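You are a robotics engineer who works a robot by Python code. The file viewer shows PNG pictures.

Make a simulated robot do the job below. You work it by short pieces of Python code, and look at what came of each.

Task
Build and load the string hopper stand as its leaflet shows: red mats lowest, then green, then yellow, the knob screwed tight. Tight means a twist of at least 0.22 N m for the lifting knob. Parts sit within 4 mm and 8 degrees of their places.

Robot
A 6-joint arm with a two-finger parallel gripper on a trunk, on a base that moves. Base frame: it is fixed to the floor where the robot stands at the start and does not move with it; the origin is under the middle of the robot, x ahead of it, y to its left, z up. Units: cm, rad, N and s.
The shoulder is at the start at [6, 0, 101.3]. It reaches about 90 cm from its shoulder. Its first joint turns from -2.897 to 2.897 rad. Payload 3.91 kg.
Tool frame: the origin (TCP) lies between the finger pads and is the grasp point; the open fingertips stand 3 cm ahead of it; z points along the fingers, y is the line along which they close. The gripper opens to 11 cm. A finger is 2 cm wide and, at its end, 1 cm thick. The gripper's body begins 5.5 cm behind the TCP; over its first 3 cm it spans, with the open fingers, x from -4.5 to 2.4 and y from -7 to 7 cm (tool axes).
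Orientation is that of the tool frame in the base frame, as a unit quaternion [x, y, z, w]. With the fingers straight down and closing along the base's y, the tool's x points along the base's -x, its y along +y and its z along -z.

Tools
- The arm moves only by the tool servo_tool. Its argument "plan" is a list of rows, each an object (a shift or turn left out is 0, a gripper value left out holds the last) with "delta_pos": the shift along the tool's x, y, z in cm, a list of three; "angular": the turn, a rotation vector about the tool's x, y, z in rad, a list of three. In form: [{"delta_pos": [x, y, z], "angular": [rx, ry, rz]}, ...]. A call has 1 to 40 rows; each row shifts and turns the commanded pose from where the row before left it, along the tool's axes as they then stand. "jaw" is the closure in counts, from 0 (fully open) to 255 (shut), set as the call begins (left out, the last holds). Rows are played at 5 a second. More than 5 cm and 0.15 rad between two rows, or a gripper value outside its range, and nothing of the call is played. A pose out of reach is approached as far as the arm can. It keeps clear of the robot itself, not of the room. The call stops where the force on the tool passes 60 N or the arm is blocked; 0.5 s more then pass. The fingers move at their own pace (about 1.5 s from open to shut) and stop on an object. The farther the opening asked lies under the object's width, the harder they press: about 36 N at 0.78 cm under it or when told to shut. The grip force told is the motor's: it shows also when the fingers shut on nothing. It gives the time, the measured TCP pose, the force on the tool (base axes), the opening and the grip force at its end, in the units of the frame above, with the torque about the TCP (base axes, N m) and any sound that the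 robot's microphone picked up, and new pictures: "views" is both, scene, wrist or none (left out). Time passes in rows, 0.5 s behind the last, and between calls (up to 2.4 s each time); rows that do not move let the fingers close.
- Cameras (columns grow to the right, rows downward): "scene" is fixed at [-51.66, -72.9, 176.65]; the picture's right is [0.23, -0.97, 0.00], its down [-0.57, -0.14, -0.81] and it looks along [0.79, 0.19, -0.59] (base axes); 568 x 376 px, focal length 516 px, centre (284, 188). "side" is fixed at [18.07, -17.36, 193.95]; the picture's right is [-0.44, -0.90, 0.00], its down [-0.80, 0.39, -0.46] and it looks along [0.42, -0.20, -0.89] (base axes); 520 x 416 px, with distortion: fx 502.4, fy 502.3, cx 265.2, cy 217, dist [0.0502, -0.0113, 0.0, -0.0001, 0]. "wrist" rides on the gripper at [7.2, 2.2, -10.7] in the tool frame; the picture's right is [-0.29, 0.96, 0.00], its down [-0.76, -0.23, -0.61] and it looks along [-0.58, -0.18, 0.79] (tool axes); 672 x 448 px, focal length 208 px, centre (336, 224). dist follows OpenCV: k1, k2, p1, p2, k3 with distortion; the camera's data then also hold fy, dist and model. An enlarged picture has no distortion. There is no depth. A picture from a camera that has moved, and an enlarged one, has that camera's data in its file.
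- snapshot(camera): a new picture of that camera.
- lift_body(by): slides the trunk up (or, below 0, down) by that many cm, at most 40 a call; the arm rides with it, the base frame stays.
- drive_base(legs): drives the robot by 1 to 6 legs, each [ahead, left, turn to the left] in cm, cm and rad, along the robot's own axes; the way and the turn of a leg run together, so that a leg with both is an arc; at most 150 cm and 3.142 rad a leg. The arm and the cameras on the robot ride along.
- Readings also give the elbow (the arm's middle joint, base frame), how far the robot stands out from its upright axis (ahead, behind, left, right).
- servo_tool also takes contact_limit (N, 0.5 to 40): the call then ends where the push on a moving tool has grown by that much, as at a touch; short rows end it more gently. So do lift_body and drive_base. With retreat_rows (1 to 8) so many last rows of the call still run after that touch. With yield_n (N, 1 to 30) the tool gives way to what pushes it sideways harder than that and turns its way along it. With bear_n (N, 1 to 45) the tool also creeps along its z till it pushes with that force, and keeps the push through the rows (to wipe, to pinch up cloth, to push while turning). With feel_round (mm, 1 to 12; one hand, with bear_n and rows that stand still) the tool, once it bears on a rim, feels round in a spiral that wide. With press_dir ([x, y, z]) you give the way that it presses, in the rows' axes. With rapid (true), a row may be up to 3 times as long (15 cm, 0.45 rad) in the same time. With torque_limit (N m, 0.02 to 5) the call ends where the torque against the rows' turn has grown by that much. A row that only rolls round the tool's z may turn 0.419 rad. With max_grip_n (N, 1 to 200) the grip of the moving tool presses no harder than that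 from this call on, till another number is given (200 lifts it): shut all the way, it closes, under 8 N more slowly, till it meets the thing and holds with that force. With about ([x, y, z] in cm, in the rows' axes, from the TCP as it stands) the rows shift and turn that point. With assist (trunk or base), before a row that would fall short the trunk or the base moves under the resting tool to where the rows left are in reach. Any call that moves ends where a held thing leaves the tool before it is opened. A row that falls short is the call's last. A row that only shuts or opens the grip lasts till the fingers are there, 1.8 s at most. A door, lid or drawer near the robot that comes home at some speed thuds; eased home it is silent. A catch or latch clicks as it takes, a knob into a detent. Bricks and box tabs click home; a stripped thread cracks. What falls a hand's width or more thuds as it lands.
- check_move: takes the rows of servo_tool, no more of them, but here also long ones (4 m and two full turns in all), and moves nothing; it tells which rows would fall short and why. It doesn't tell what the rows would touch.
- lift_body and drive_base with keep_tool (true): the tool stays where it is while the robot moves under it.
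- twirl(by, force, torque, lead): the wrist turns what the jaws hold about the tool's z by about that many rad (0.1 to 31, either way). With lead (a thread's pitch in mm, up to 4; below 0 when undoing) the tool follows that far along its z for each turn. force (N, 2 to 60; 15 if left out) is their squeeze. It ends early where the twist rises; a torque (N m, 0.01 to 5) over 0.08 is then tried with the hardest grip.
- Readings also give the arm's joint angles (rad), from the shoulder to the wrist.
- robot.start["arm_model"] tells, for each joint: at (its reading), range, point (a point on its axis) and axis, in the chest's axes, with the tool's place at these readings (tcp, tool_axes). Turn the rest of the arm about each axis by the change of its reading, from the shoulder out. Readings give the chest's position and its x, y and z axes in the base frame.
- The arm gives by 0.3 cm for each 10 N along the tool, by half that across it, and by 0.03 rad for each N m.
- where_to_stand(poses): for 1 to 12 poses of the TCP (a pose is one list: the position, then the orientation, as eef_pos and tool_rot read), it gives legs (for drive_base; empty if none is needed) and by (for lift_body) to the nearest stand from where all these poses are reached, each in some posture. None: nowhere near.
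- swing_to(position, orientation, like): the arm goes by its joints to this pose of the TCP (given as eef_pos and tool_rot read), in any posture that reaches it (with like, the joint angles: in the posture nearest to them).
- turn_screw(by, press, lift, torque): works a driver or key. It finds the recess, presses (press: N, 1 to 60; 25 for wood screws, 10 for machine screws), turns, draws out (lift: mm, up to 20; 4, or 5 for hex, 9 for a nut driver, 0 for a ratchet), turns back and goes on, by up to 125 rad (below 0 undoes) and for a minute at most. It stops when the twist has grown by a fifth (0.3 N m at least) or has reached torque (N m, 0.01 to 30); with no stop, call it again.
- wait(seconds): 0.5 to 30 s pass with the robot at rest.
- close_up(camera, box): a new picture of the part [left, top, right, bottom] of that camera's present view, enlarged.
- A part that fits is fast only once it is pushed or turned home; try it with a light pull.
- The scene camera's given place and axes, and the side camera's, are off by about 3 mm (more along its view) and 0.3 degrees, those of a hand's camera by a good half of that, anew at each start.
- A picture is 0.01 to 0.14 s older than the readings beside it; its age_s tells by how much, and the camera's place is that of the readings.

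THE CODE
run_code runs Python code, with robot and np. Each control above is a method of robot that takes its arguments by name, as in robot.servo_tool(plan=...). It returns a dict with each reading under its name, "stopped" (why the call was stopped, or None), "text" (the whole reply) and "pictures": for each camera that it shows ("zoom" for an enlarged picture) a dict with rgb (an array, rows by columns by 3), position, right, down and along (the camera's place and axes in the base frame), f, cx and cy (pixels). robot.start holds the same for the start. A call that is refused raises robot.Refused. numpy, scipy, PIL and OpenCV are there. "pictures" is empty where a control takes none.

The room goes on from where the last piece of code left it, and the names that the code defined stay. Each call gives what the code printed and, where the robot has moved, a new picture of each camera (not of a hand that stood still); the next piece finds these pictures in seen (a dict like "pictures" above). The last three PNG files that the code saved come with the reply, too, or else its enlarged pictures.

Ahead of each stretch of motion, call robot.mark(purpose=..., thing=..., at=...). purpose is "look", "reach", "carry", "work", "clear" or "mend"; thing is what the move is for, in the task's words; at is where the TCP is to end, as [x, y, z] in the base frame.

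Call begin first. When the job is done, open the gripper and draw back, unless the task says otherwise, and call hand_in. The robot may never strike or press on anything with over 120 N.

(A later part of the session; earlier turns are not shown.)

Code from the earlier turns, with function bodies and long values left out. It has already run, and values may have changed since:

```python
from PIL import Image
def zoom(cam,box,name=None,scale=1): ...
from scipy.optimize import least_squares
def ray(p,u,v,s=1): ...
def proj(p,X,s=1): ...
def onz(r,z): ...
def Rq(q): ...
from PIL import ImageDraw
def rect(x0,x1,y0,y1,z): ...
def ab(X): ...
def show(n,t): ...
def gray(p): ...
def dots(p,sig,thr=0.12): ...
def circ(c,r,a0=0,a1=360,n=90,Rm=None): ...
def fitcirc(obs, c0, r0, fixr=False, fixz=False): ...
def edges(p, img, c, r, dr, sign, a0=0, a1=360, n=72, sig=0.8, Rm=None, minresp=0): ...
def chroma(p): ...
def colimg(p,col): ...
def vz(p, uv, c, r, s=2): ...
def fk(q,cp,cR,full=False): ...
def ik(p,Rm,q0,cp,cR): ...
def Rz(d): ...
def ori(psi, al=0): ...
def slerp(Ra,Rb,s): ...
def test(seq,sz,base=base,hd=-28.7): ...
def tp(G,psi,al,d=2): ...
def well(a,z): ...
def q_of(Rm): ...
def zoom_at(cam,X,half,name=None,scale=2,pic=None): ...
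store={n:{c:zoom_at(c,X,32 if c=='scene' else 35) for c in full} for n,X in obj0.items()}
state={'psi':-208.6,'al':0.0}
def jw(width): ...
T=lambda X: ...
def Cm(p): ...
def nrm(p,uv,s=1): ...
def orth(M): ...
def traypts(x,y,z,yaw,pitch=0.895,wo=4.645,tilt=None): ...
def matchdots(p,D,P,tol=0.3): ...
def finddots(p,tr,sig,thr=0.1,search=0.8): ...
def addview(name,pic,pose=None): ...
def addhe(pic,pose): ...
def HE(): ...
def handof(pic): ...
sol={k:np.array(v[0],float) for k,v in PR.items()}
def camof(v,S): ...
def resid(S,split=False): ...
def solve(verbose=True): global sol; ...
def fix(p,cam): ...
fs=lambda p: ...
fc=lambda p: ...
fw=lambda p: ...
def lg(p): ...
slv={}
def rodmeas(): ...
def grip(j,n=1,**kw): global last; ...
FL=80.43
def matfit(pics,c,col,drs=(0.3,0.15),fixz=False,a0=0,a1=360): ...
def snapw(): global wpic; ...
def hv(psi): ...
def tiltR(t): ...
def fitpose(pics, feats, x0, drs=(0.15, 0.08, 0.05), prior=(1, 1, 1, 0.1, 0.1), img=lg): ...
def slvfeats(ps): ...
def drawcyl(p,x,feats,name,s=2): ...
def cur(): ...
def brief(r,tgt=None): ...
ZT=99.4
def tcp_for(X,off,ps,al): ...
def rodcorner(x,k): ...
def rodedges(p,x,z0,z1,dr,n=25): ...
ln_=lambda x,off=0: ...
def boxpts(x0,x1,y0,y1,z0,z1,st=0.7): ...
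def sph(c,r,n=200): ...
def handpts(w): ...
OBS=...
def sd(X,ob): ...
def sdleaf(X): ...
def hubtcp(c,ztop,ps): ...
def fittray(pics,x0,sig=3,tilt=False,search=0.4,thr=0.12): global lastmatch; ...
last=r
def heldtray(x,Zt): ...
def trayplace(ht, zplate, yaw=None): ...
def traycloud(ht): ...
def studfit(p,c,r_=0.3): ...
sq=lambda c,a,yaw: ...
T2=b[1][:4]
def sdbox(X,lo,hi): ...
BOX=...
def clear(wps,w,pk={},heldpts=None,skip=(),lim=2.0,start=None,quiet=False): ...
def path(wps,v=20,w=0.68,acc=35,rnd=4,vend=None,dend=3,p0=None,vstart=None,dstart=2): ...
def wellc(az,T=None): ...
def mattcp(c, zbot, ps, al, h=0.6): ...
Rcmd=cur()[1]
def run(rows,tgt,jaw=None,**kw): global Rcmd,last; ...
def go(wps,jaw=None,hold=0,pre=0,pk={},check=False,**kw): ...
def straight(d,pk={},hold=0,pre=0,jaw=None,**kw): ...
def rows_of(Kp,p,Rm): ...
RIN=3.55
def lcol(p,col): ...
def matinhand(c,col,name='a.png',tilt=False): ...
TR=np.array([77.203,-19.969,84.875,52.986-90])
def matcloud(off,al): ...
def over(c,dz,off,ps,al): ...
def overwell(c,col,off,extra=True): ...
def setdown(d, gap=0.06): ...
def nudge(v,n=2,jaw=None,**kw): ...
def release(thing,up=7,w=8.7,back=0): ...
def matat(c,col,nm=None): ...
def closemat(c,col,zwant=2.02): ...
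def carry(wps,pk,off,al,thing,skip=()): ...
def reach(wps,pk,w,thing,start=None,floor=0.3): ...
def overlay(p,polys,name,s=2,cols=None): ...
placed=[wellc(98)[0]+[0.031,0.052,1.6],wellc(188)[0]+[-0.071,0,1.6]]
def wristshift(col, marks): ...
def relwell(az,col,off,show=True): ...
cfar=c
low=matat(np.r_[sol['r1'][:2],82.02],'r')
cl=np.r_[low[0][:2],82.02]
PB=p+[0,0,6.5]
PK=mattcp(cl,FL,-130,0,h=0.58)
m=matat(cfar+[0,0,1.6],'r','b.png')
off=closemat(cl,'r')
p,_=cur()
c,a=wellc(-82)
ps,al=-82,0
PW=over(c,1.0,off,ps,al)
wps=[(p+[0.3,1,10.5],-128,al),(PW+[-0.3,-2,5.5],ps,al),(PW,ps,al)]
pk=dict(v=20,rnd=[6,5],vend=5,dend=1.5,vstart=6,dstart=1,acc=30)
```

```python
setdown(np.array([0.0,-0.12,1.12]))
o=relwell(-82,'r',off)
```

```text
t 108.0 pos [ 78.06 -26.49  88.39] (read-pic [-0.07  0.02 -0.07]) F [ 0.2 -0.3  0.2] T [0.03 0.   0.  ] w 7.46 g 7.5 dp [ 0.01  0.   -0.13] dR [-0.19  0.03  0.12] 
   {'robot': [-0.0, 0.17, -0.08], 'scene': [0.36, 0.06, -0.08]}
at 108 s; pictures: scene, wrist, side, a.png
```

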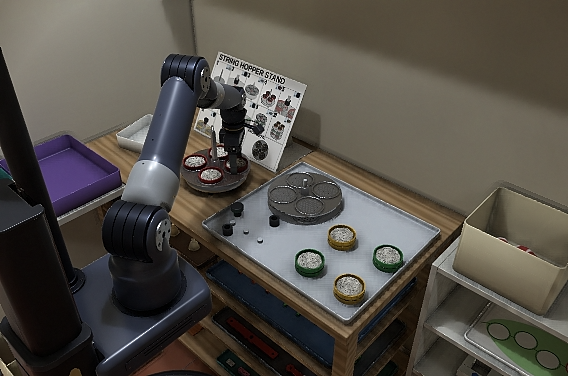

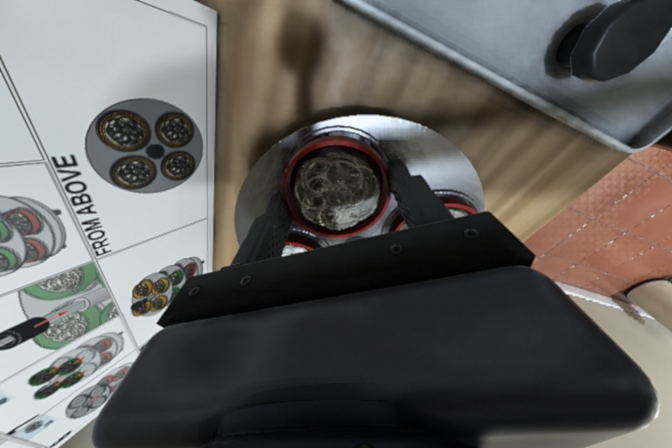

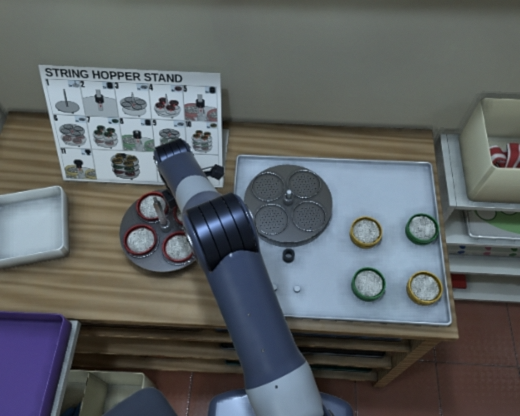

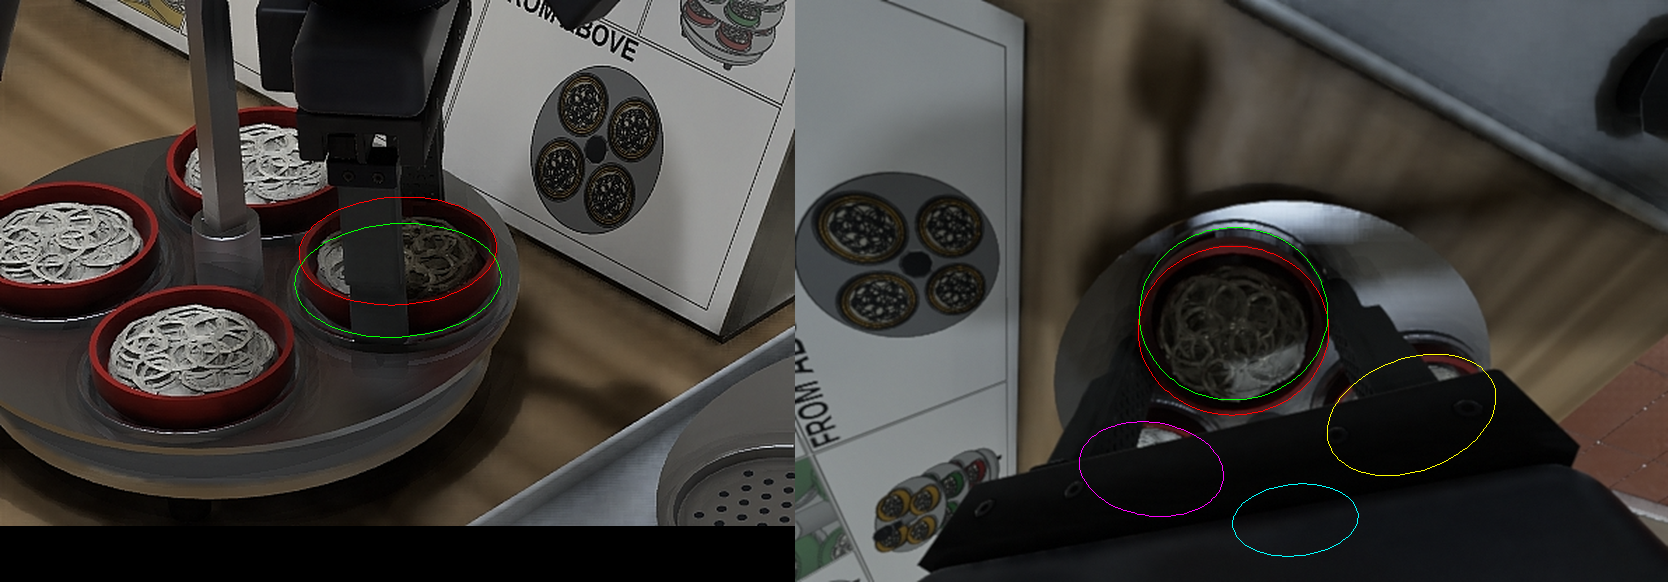

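```python
OBS['w_right']=(c[:2],3.8,84,TR[2]+1.6); cright=c
BOX['rimF']=([57.3,-47.8,80],[58.4,5,81.8]); BOX['rimL']=([57.3,3.7,80],[101,4.8,81.8]); BOX['rimR']=([57.3,-47.9,80],[101,-47.0,81.8]); BOX['rimB']=([100.5,-47.9,80],[101.5,5,81.8])
Za=zoom_at('scene',slv['sC'],32); c=slv['sC']; ob=[(q,edges(q,lg(q),c,1.492,0.2,0)) for q in (fc(Za),fc(store['sC']['scene']),fs(store['sC']['side']))]; x,e=fitcirc(ob,c,1.492); print(x,e); slv['sC']=x[:3]
def slvtcp(c,ps): return tp(np.r_[c[:2],FL+1.41+0.33]+0.35*hv(ps),ps,45)
p,_=cur(); PB=p+[0,0,6]; ps=-47; PK=slvtcp(slv['sC'],ps)
wps=[([66,-32,95],-70,15),(PK+[0,0,6]-1.5*hv(ps),ps,45),(PK,ps,45)]; pk=dict(v=18,rnd=[5,4],vend=3,dend=1.5)
reach(wps,pk,4.6,'sleeve',start=(PB,-82,0),floor=0.25); clear(wps[:1],8.7,pk,start=(PB,-82,0))
print(robot.check_move(plan=rows_of(path([(PB,-82,0)]+wps,**pk),*cur()))['text'])
```

```text
[ 51.949 -32.181  82.646   1.493] 0.007383616755188838
rows 14 ik err 0.00 joint margins [122.  63.  19.  40.  47.  71.] min|J5| 32 near: {'fing-sC': (0.78, 0.98), 'fing-rimF': (0.37, 1.0), 'fing-peg0': (0.8, 1.0), 'fing-floor': (0.33, 1.0), 'fing-peg1': (2.15, 1.0)}
rows 8 ik err 0.00 joint margins [137.  63.  54. 145.  47.  71.] min|J5| 48 near: {}
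Traceback (most recent call last):
  File "code60", line 9, in <module>
    print(robot.check_move(plan=rows_of(path([(PB,-82,0)]+wps,**pk),*cur()))['text'])
                                        ~~~~^^^^^^^^^^^^^^^^^^^^^^^
  File "code42", line 34, in path
    la,lb=ln(K[i-1],K[i]),ln(K[i],K[i+1]); rr=rnd[i-1] if hasattr(rnd,'__len__') else rnd
                                              ~~~^^^^^
IndexError: list index out of range
at 108 s; pictures: 416_zoom.png
```

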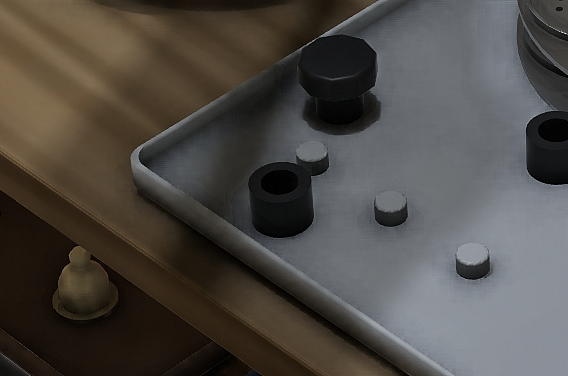

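```python
ps=-40; PK=slvtcp(slv['sC'],ps)+[0,0,0.25]
wps=[([66,-32,95],-68,15),(PK+[0,0,6]-1.5*hv(ps),ps,45),(PK,ps,45)]; pk=dict(v=18,rnd=[5,4],vend=3,dend=1.5)
reach(wps,pk,4.5,'sleeve',start=(PB,-82,0),floor=0.45)
t=robot.check_move(plan=rows_of(path([(PB,-82,0)]+wps,v=18,rnd=3),*cur()))['text']; print(t); assert 'every row' in t
release('red mat',up=6,w=8.7)
robot.mark(purpose='reach',thing='second spacer sleeve',at=PK.tolist()); go(wps,pk=pk,jaw=jw(4.5))
def slvinhand(c,name='a.png'):
    Z=zoom('wrist',[280,150,410,237]); ft=slvfeats(state['psi']); x,e=fitpose([fw(Z)],ft,np.r_[c,0,0],drs=(0.25,0.15,0.08,0.05),prior=(1,1,.3,.05,.05)); drawcyl(fw(Z),x,ft,name,1.4); p,Rm=handof(Z); return Rm.T@(x[:3]-p),x,e
print(slvinhand(slv['sC']))
m=matat(cright+[0,0,1.6],'r','b.png'); print('right mat',m[0]-cright-[0,0,1.6],m[1:]); placed.append(np.r_[m[0][:2],TR[2]+1.6])
zoom_at('scene',slv['sC'],32,'c.png',1.5)
```

```text
rows 15 ik err 0.00 joint margins [125.  63.  16.  28.  47.  69.] min|J5| 29 near: {'fing-sC': (0.73, 0.81), 'fing-rimF': (0.85, 1.0), 'fing-floor': (0.58, 1.0), 'fing-peg0': (1.2, 1.0), 'fing-peg1': (1.97, 1.0)}
Traceback (most recent call last):
  File "code61", line 4, in <module>
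    reach(wps,pk,4.5,'sleeve',start=(PB,-82,0),floor=0.45)
    ~~~~~^^^^^^^^^^^^^^^^^^^^^^^^^^^^^^^^^^^^^^^^^^^^^^^^^
  File "code54", line 27, in reach
    bad={k:v for k,v in res.items() if (0.04<v[1]<0.84 and v[0]<1.0) or (v[0]<floor and v[1]>0.04)}; assert not bad,bad
                                                                                                            ^^^^^^^
AssertionError: {('fing', 'sC'): (0.73, 0.81)}
at 108 s; pictures: none, as the robot has not moved
```

```python
def reach(wps,pk,w,target,start=None,floor=0.3):
    res=clear(wps,w,pk,start=start,lim=2.5)
    bad={k:v for k,v in res.items() if (0.04<v[1]<0.84 and v[0]<1.0 and k[1] not in target) or (v[0]<floor and v[1]>0.04)}; assert not bad,bad
    return res
reach(wps,pk,4.5,('sC',),start=(PB,-82,0),floor=0.45)
t=robot.check_move(plan=rows_of(path([(PB,-82,0)]+wps,v=18,rnd=3),*cur()))['text']; print(t); assert 'every row' in t
release('red mat',up=6,w=8.7)
robot.mark(purpose='reach',thing='second spacer sleeve',at=PK.tolist()); go(wps,pk=pk,jaw=jw(4.5))
def slvinhand(c,name='a.png'):
    Z=zoom('wrist',[280,150,410,237]); ft=slvfeats(state['psi']); x,e=fitpose([fw(Z)],ft,np.r_[c,0,0],drs=(0.25,0.15,0.08,0.05),prior=(1,1,.3,.05,.05)); drawcyl(fw(Z),x,ft,name,1.4); p,Rm=handof(Z); return Rm.T@(x[:3]-p),x,e
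print(slvinhand(slv['sC']))
m=matat(cright+[0,0,1.6],'r','b.png'); print('right mat',m[0]-cright-[0,0,1.6],m[1:]); placed.append(np.r_[m[0][:2],TR[2]+1.6])
zoom_at('scene',slv['sC'],32,'c.png',1.5)
```

```text
rows 15 ik err 0.00 joint margins [125.  63.  16.  28.  47.  69.] min|J5| 29 near: {'fing-sC': (0.73, 0.81), 'fing-rimF': (0.85, 1.0), 'fing-floor': (0.58, 1.0), 'fing-peg0': (1.2, 1.0), 'fing-peg1': (1.97, 1.0)}
every row is in reach
t 110.3 pos [ 77.88 -26.56  94.52] (read-pic [ 0.1  -0.17  0.02]) F [0.2 0.2 0.4] T [ 0.03 -0.03  0.02] w 8.78 g 0.2 dp [-0.18 -0.07  0.13] dR [-0.23 -0.32  0.09] 
t 113.7 pos [ 51.21 -31.31  83.9 ] (read-pic [0.04 0.01 0.11]) F [0.3 0.5 0.2] T [ 0.02  0.   -0.02] w 4.44 g 0.1 dp [0.08 0.19 0.06] dR [0.22 0.26 0.18] 
(array([-0.098,  0.109,  1.466]), array([ 51.863, -32.009,  82.734,  -0.01 ,   0.029]), 0.0069)
right mat [ 0.034 -0.066 -0.034] (0.009, [72, 47])
at 114 s; pictures: scene, wrist, side, a.png, b.png, c.png
```

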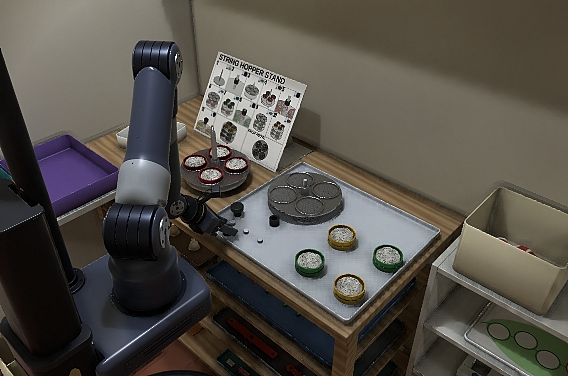

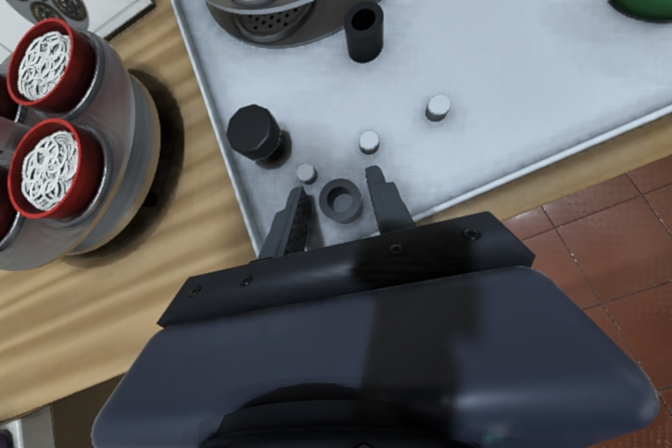

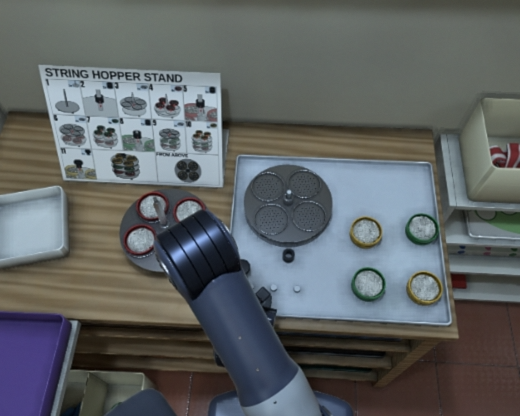

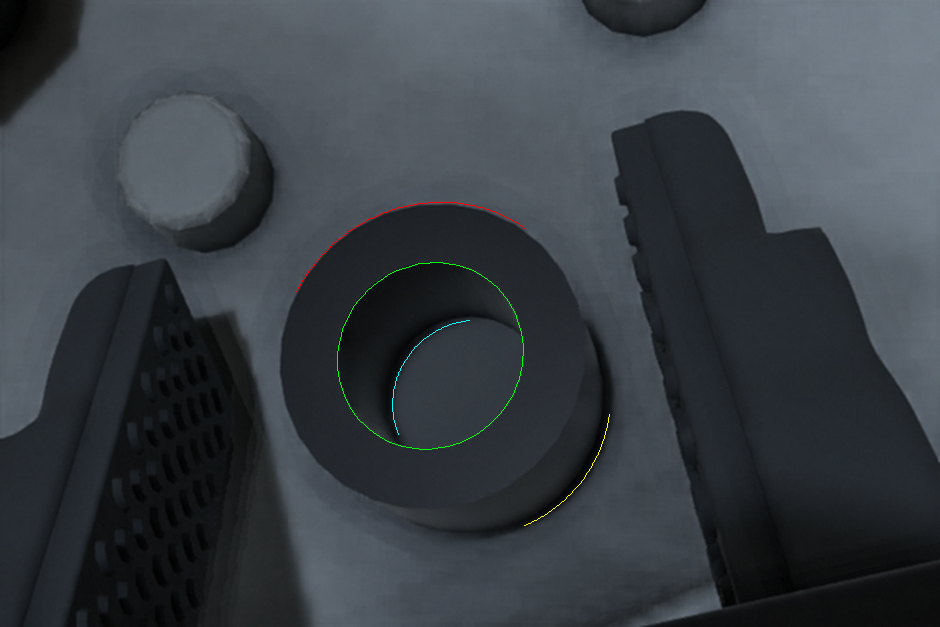

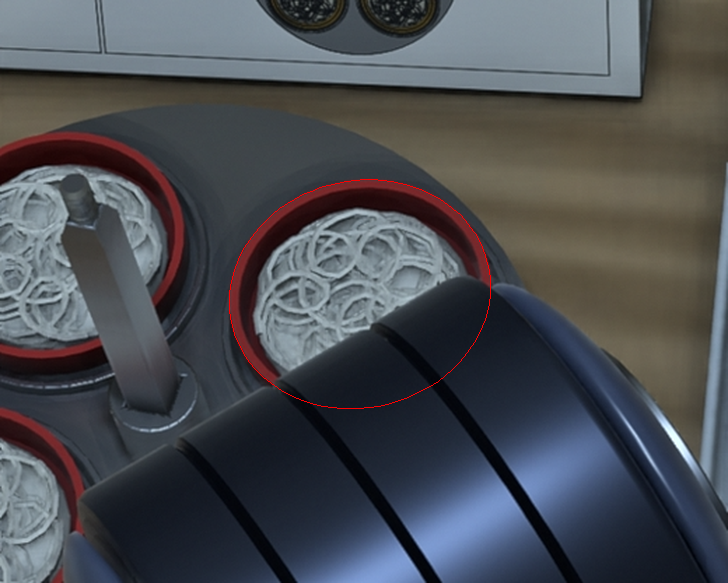

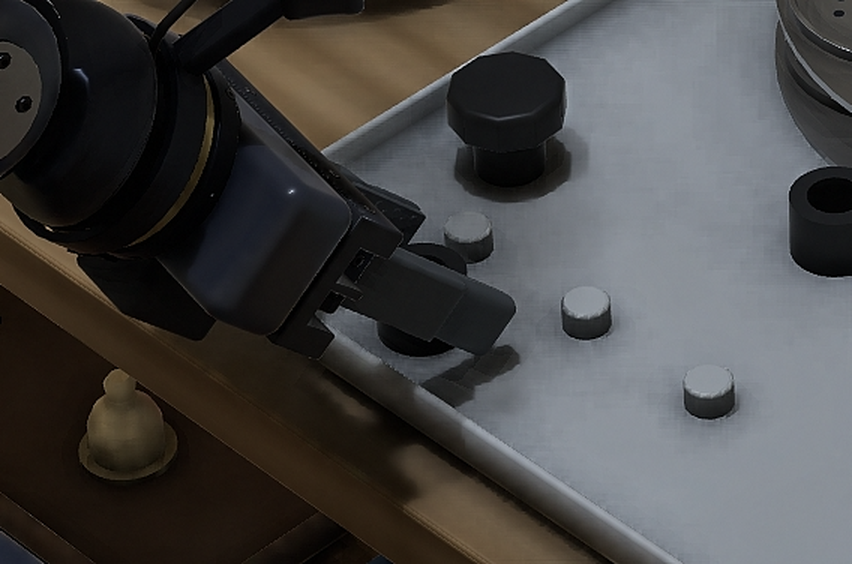

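```python
o0=slvinhand(slv['sC'])[0]; v=cur()[1]@(o0-np.array([0.22,0.0,1.3])); print(v)
nudge(v,n=5,jaw=jw(2.7),max_grip_n=7.5)
off,x,e=slvinhand(slv['sC']); print(off,x,e)
```

```text
[-0.155 -0.013 -0.339]
t 115.2 pos [ 50.99 -31.47  83.5 ] (read-pic [ 0.04 -0.    0.01]) F [0.2 0.6 0.6] T [-0.01 -0.03 -0.04] w 2.92 g 8.3 dp [-0.07 -0.15 -0.06] dR [ 0.14 -0.13  0.15] 
    mean force: [0.36, 0.16, 0.13]
[ 0.296 -0.026  1.292] [ 51.854 -32.163  82.791   0.003   0.02 ] 0.0085
at 115 s; pictures: scene, wrist, side, a.png
```

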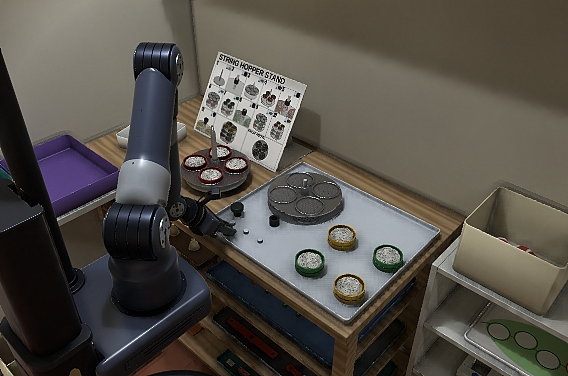

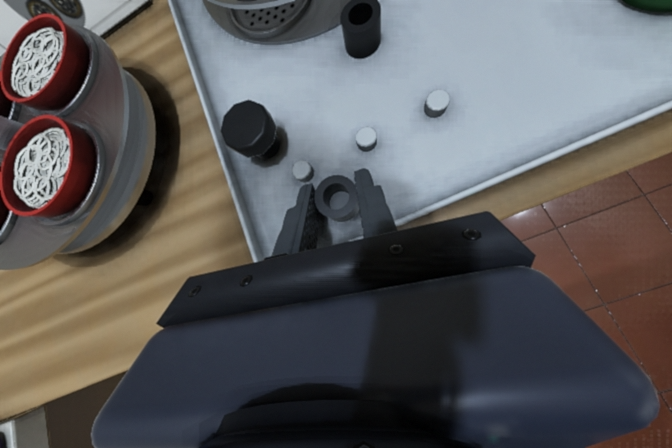

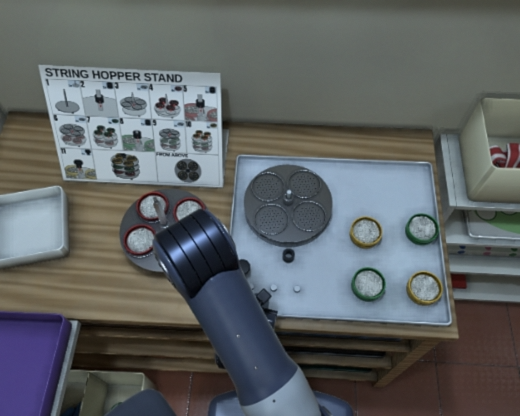

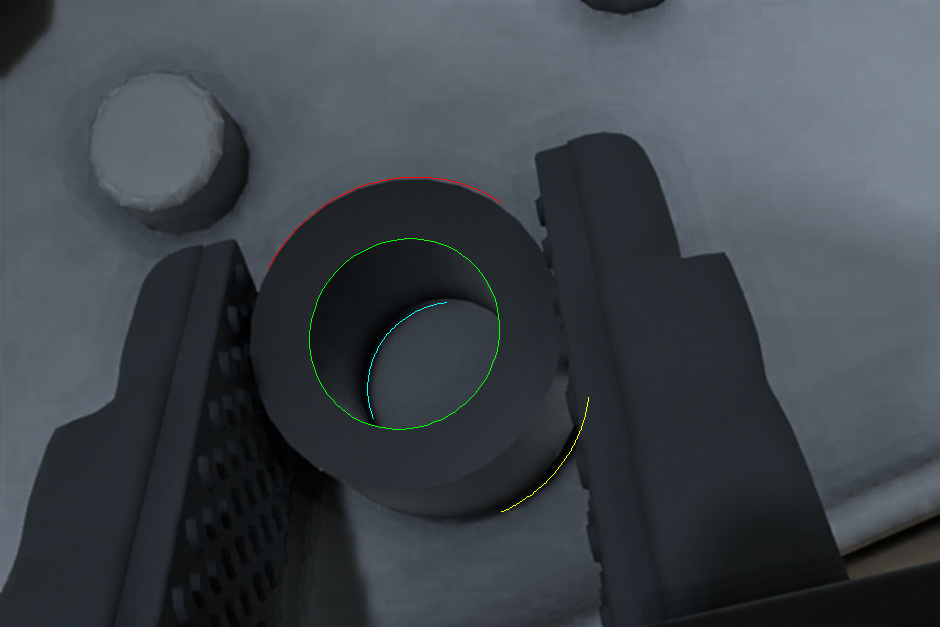

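```python
del OBS['sC']; ROD=np.array([77.2,-19.97,0])
def slvcloud(off,al): return off+np.vstack([circ([0,0,z],1.5,n=24) for z in (0,-1.1,-2.2)])@ori(0,al)
p,_=cur(); P1=tcp_for(ROD+[0,0,ZT+1.0+2.2],off,-45,45)
wps=[(p+[1,0.5,11],-40,45),(P1+[-8,-4,1.2],-44,45),(P1,-45,45)]; pk=dict(v=18,rnd=[6,6],vend=5,dend=2,vstart=6,dstart=1.5)
res=clear(wps,3,pk,heldpts=slvcloud(off,45),lim=3); assert min(v[0] for k,v in res.items() if k[1]=='rod')>0.9
robot.mark(purpose='carry',thing='second spacer sleeve',at=P1.tolist()); go(wps,pk=pk,hold=1)
p,Rm=handof(wpic); off,x,e=slvinhand(p+Rm@off); print(off,x,e)
Z2=zoom('wrist',[325,185,370,215]); Zc=zoom_at('scene',ROD+[0,0,98],32); Zs=zoom_at('side',ROD+[0,0,98],35)
Rt=tiltR(x[3:]); bot=x[:3]-2.2*Rt[:,2]; print('bottom',bot,'by robot',cur()[0]+cur()[1]@off)
overlay(fw(Z2),[circ(ROD+[0,0,ZT],.3),circ(x[:3],.9,Rm=Rt),circ(bot,.9,Rm=Rt)],'a.png',1.5)
overlay(fc(Zc),[circ(ROD+[0,0,ZT],.3),circ(x[:3],1.5,Rm=Rt),circ(bot,1.5,Rm=Rt)],'b.png')
overlay(fs(Zs),[circ(x[:3],1.5,Rm=Rt),circ(x[:3],.9,Rm=Rt)],'c.png',1.5)
```

```text
rows 16 ik err 0.00 joint margins [116.  64.  17.  28.  63.  88.] min|J5| 34 near: {'fing-peg0': (1.03, 0.0), 'fing-peg1': (1.96, 0.0), 'fing-rimF': (0.66, 0.0), 'fing-floor': (0.25, 0.0), 'held-peg0': (1.72, 0.07), 'held-peg1': (2.92, 0.0), 'held-rimF': (1.05, 0.0), 'held-floor': (0.17, 0.0), 'fing-rod': (1.16, 0.96), 'held-rod': (1.08, 0.96)}
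t 118.6 pos [ 76.42 -19.26 103.31] (read-pic [-0.01 -0.01  0.09]) F [ 0.2  0.1 -0.1] T [0.   0.03 0.02] w 2.91 g 7.6 dp [ 0.04 -0.06  0.  ] dR [ 0.32  0.14 -0.11] 
[ 0.254 -0.041  1.391] [ 77.276 -20.042 102.455   0.006  -0.018] 0.0057
bottom [ 77.315 -20.029 100.255] by robot [ 77.271 -20.047 102.497]
at 119 s; pictures: scene, wrist, side, a.png, b.png, c.png
```

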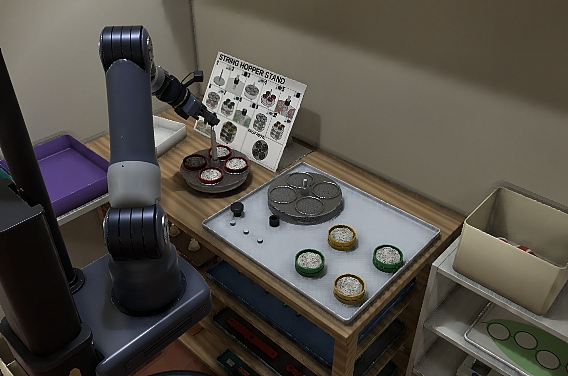

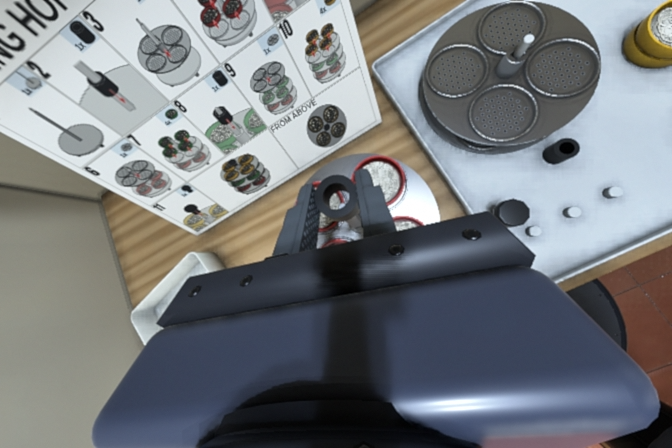

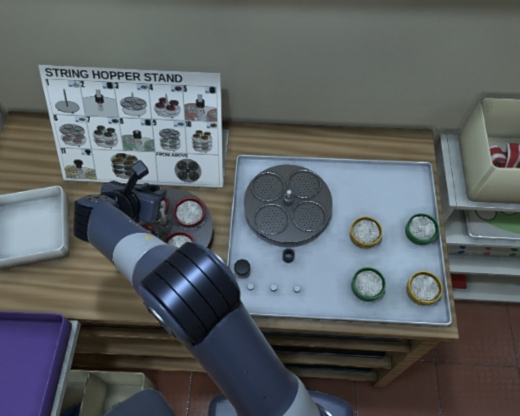

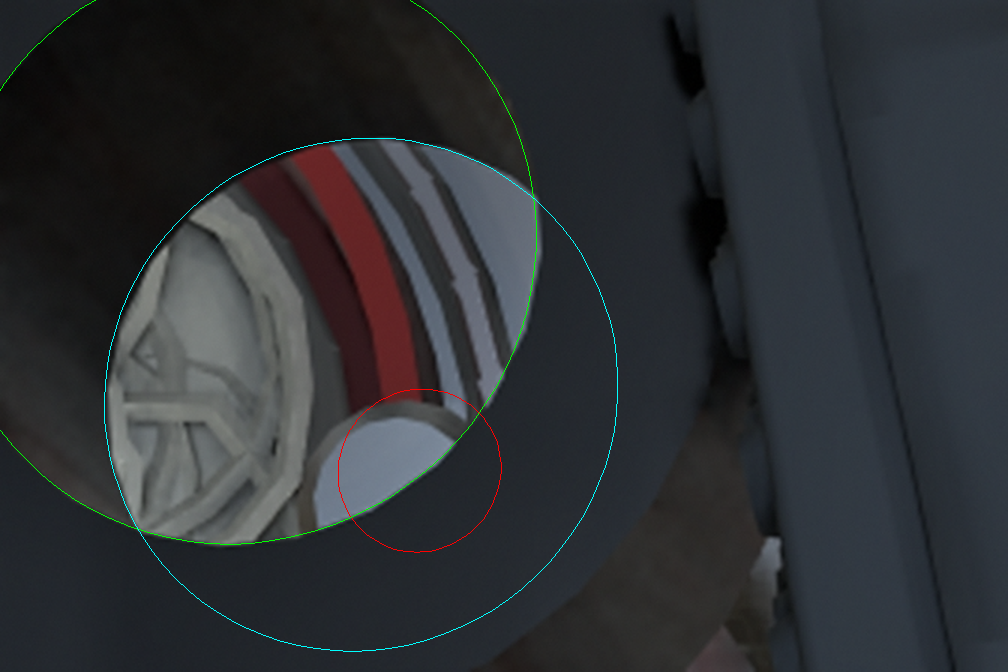

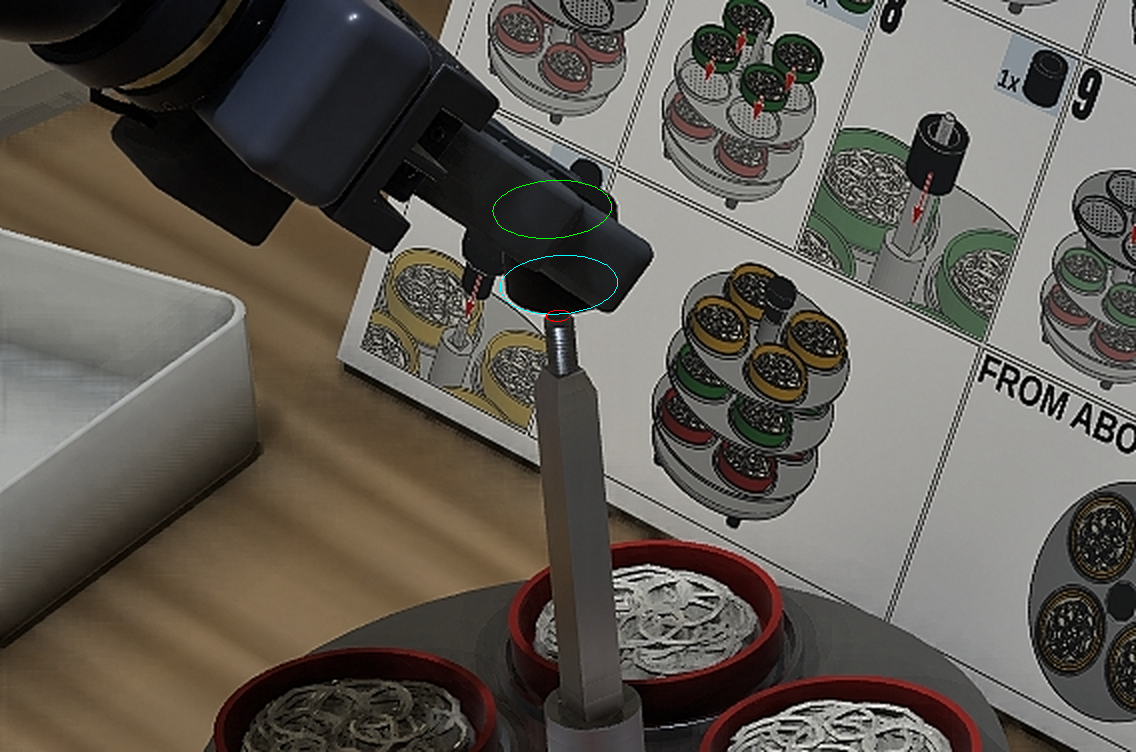

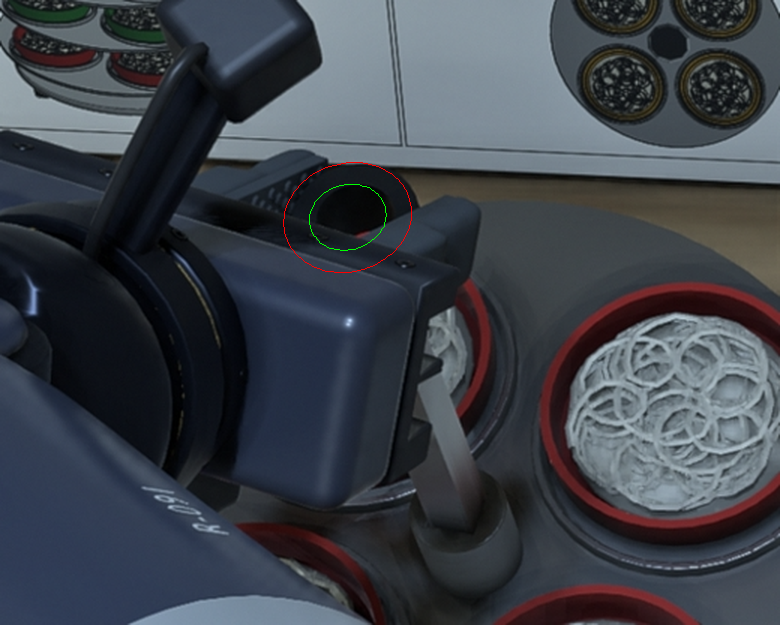

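```python
st=onz(ray(fw(Z2),396,499,1.5),ZT-0.05); mid=x[:3]-1.1*Rt[:,2]; d=(st-mid)[:2]; print(st,d)
def thread(d,depth,lim=5):
    V=[np.array([d[0]*.7,d[1]*.7,-.3]),np.array([d[0]*.3,d[1]*.3,-.4])]; n=int(np.ceil((depth-.7)/0.48)); V+=[np.array([0,0,-(depth-.7)/n])]*n
    return run([{'delta_pos':(Rcmd.T@v).round(4).tolist(),'angular':[0,0,0]} for v in V],np.r_[cur()[0]+sum(V),state['psi'],state['al']],contact_limit=lim)
robot.mark(purpose='carry',thing='second spacer sleeve',at=[76.3,-19.1,90.7])
r=thread(d*0.85,4.4)
Z=zoom('wrist',[280,150,410,237],'a.png',1.2)
```

```text
[ 77.23  -19.841  99.35 ] [-0.066  0.194]
t 121.0 pos [ 76.34 -19.02  98.77] (read-pic [-0.08  0.   -0.06]) F [-1.7  0.1  0.2] T [-0.03  0.03 -0.03] w 2.91 g 7.5 dp [-0.03  0.07 -0.14] dR [ 0.22  0.15 -0.11]
at 121 s; pictures: scene, wrist, side, a.png
```

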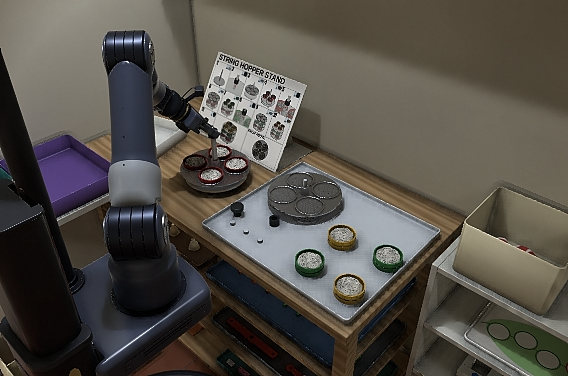

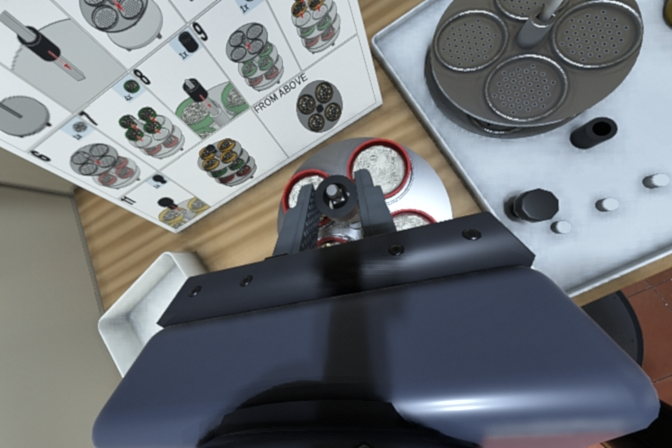

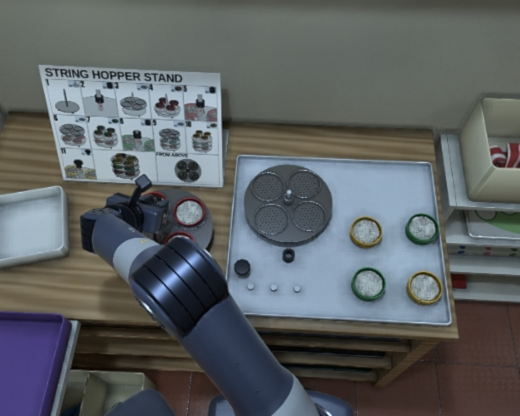

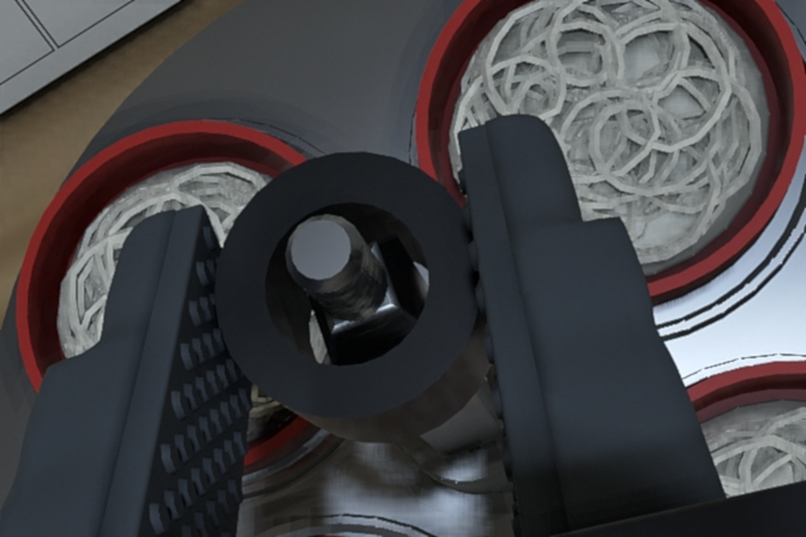

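```python
RYAW=-37.05
p,_=cur(); straight(np.array([-0.03,-0.03,90.72-p[2]]),pk=dict(v=6,acc=12,vend=2.5,dend=0.7))
assert not last['stopped'] and abs(cur()[0][2]-90.72)<0.25 and last['grip_width']>2.8
zoom_at('scene',ROD+[0,0,90],32,'c.png',1.5)
OBS['slv2']=(ROD[:2],1.5,82,TR[2]+4.9)
p,_=cur(); PB=p-8.5*ori(-45,45)[:,2]; psT=-45-((RYAW-T2[3])%90); PT=hubtcp(T2,T2[2],psT)+[0,0,0.05]; print(psT)
wps=[([65,-27,98],-75,45),(PT+[0,0,5]-3*hv(psT),psT,45),(PT,psT,45)]; pk=dict(v=18,rnd=[6,4],vend=3,dend=1.2)
reach(wps,pk,4.4,('hub','stack'),start=(PB,-45,45),floor=0.2)
robot.mark(purpose='clear',thing='second spacer sleeve',at=PB.tolist())
go([(PB,-45,45)],jaw=jw(4.4),pre=2,pk=dict(v=14))
robot.mark(purpose='reach',thing='second tray',at=PT.tolist())
go(wps,pk=pk)
def trayinhand(x0,name='a.png',tilt=True):
    Zt=zoom('wrist',[180,40,500,253],name,1.3); x,e,n=fittray([fw(Zt)],x0,tilt=tilt); h=heldtray(x,Zt); print('  tray',x,e,n,'hub top in tool',h[0]+2.7*h[1][:,2]); assert e<0.015 and n[0]>40; return h,x
ht,x=trayinhand(T2)
zoom_at('scene',ROD+[0,0,88],32,'b.png',1.5)
```

```text
t 123.3 pos [ 76.38 -19.16  90.71] (read-pic [-0.01  0.18  0.04]) F [-2.2 -0.3 -0.3] T [-0.04  0.08 -0.05] w 2.90 g 7.7 dp [ 0.07 -0.11 -0.01] dR [ 0.23  0.15 -0.21] 
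-119.08515665101459
rows 16 ik err 0.00 joint margins [109.  47.  48. 104.  32. 103.] min|J5| 51 near: {'fing-rod': (2.26, 0.15), 'fing-pin': (1.47, 0.78), 'fing-hub': (0.9, 0.87), 'fing-stack': (0.25, 1.0)}
t 126.0 pos [ 72.09 -14.74  96.75] (read-pic [ 0.09  0.   -0.12]) F [ 0.2 -0.1  0.3] T [-0.01 -0.02 -0.01] w 4.43 g 0.0 dp [-0.03  0.17  0.03] dR [-0.09 -0.2  -0.13] 
t 129.9 pos [ 71.97 -49.32  87.19] (read-pic [-0.15 -0.04 -0.01]) F [-0.2 -0.4  0.9] T [ 0.   -0.01  0.02] w 4.43 g 0.1 dp [ 0.16 -0.08 -0.04] dR [0.05 0.11 0.16] 
  tray [ 71.321 -50.186  83.711 -21.067  -0.001   0.001] 0.0025 [97] hub top in tool [0.241 0.202 1.351]
at 130 s; pictures: scene, wrist, side, c.png, a.png, b.png
```

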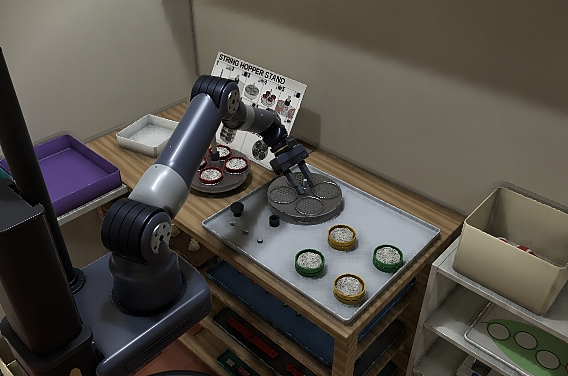

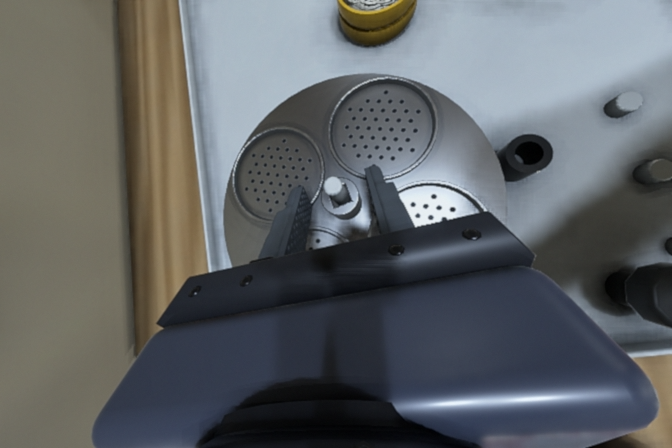

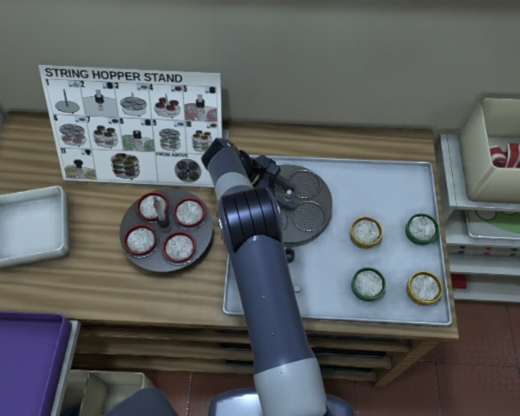

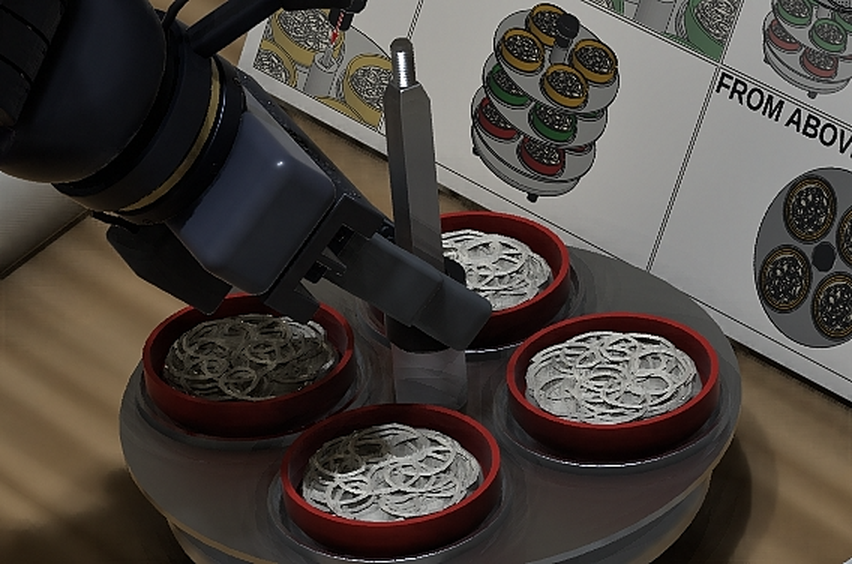

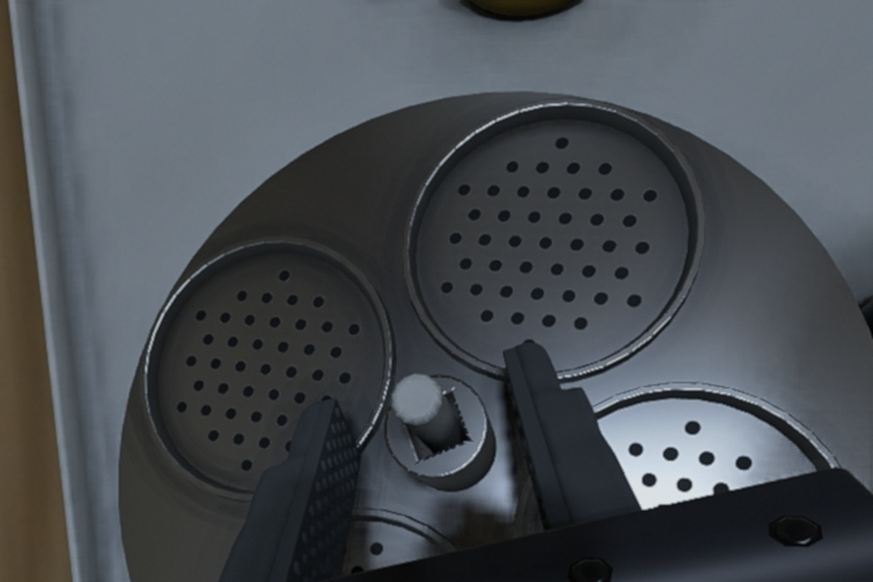

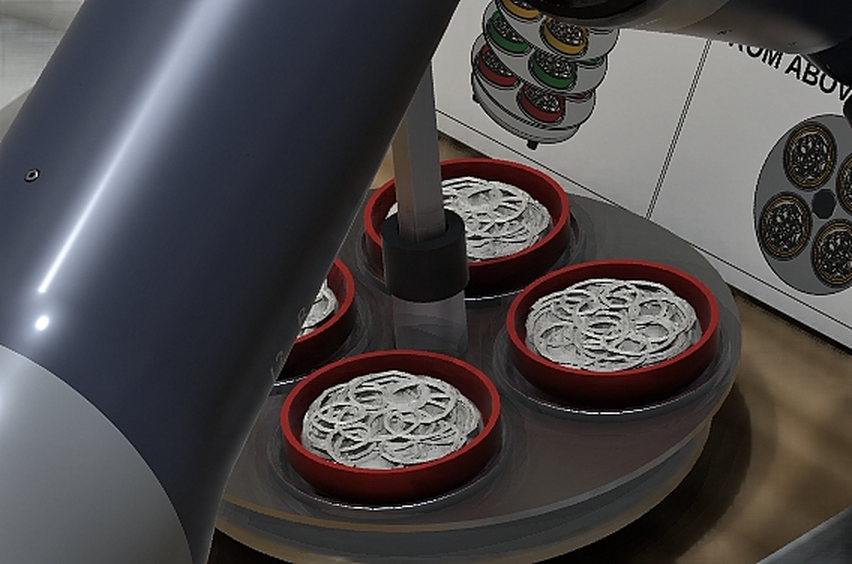

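```python
hb=ht[0]+2.7*ht[1][:,2]; v=cur()[1]@((hb-np.array([0.33,-0.04,1.18]))*0.8)
nudge(v,n=4,jaw=jw(2.05),max_grip_n=20)
ht,x=trayinhand(T2); assert 2.4<last['grip_width']<2.62 and last['gripper_force']>9
P1,ps1=trayplace(ht,ZT+1.3); p,_=cur(); print(P1,ps1)
OBS['stack']=(T2[:2],11.15,80,81.15); OBS['hub']=(T2[:2],1.3,80,83.45)
wps=[(p+[0,0,11],psT,45),(np.r_[p[:2]+[0.7,8],P1[2]+1.6],-103,45),(P1+[-0.8,-4,1.6],ps1-3,45),(P1,ps1,45)]; pk=dict(v=16,w=0.55,rnd=[4,6,3],vend=4,dend=1.5,acc=25,vstart=5,dstart=5)
res=clear(wps,2.6,pk,heldpts=traycloud(ht),lim=3); assert res[('held','rod')][0]>0.8
robot.mark(purpose='carry',thing='second tray',at=P1.tolist()); go(wps,pk=pk,hold=1)
p,Rm=handof(wpic); ht,x=trayinhand(np.r_[p+Rm@ht[0],RYAW+90])
Zc=zoom_at('scene',ROD+[0,0,98],42,'c.png',1.5); Zs=zoom_at('side',ROD+[0,0,100],60)
xf,e,n=fittray([fc(Zc),fs(Zs)],x,sig=2,thr=0.08); print(xf,e,n,'offset',xf[:2]-ROD[:2],xf[3]-90-RYAW)
```

```text
t 131.0 pos [ 71.63 -49.27  87.09] (read-pic [0.05 0.06 0.13]) F [0.4 0.6 0.1] T [-0.02 -0.05 -0.01] w 2.56 g 17.5 dp [-0.15 -0.    0.05] dR [0.12 0.01 0.13] 
    mean force: [-0.35, 0.0, 0.32]
  tray [ 71.187 -50.195  83.634 -21.115   0.     -0.001] 0.0023 [101] hub top in tool [ 0.214 -0.064  1.189]
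[ 76.447 -19.315 104.089] -44.841894123363375
rows 24 ik err 0.00 joint margins [116.  47.  50. 111.  30.  86.] min|J5| 53 near: {'fing-hub': (0.81, 0.0), 'fing-pin': (0.55, 0.0), 'held-stack': (2.23, 0.0), 'held-hub': (0.12, 0.0), 'held-sA': (1.43, 0.0), 'held-pin': (0.82, 0.0), 'held-rimL': (2.85, 0.0), 'held-floor': (2.95, 0.0), 'held-rod': (1.17, 0.98), 'fing-rod': (1.92, 1.0)}
t 136.5 pos [ 76.45 -19.25 104.02] (read-pic [-0.03  0.01  0.03]) F [ 0.8  0.7 -4.3] T [0.04 0.02 0.03] w 2.53 g 21.1 dp [-0.    0.07 -0.07] dR [-0.23 -0.13 -0.15] 
  tray [ 77.223 -19.931 100.612  52.769  -0.006  -0.005] 0.0025 [100] hub top in tool [ 0.211 -0.063  1.193]
[ 77.313 -19.994 100.665  53.014   0.      0.   ] 0.0171 [157, 109] offset [ 0.113 -0.024] 0.06384280945263754
at 136 s; pictures: scene, wrist, side, a.png, c.png
```

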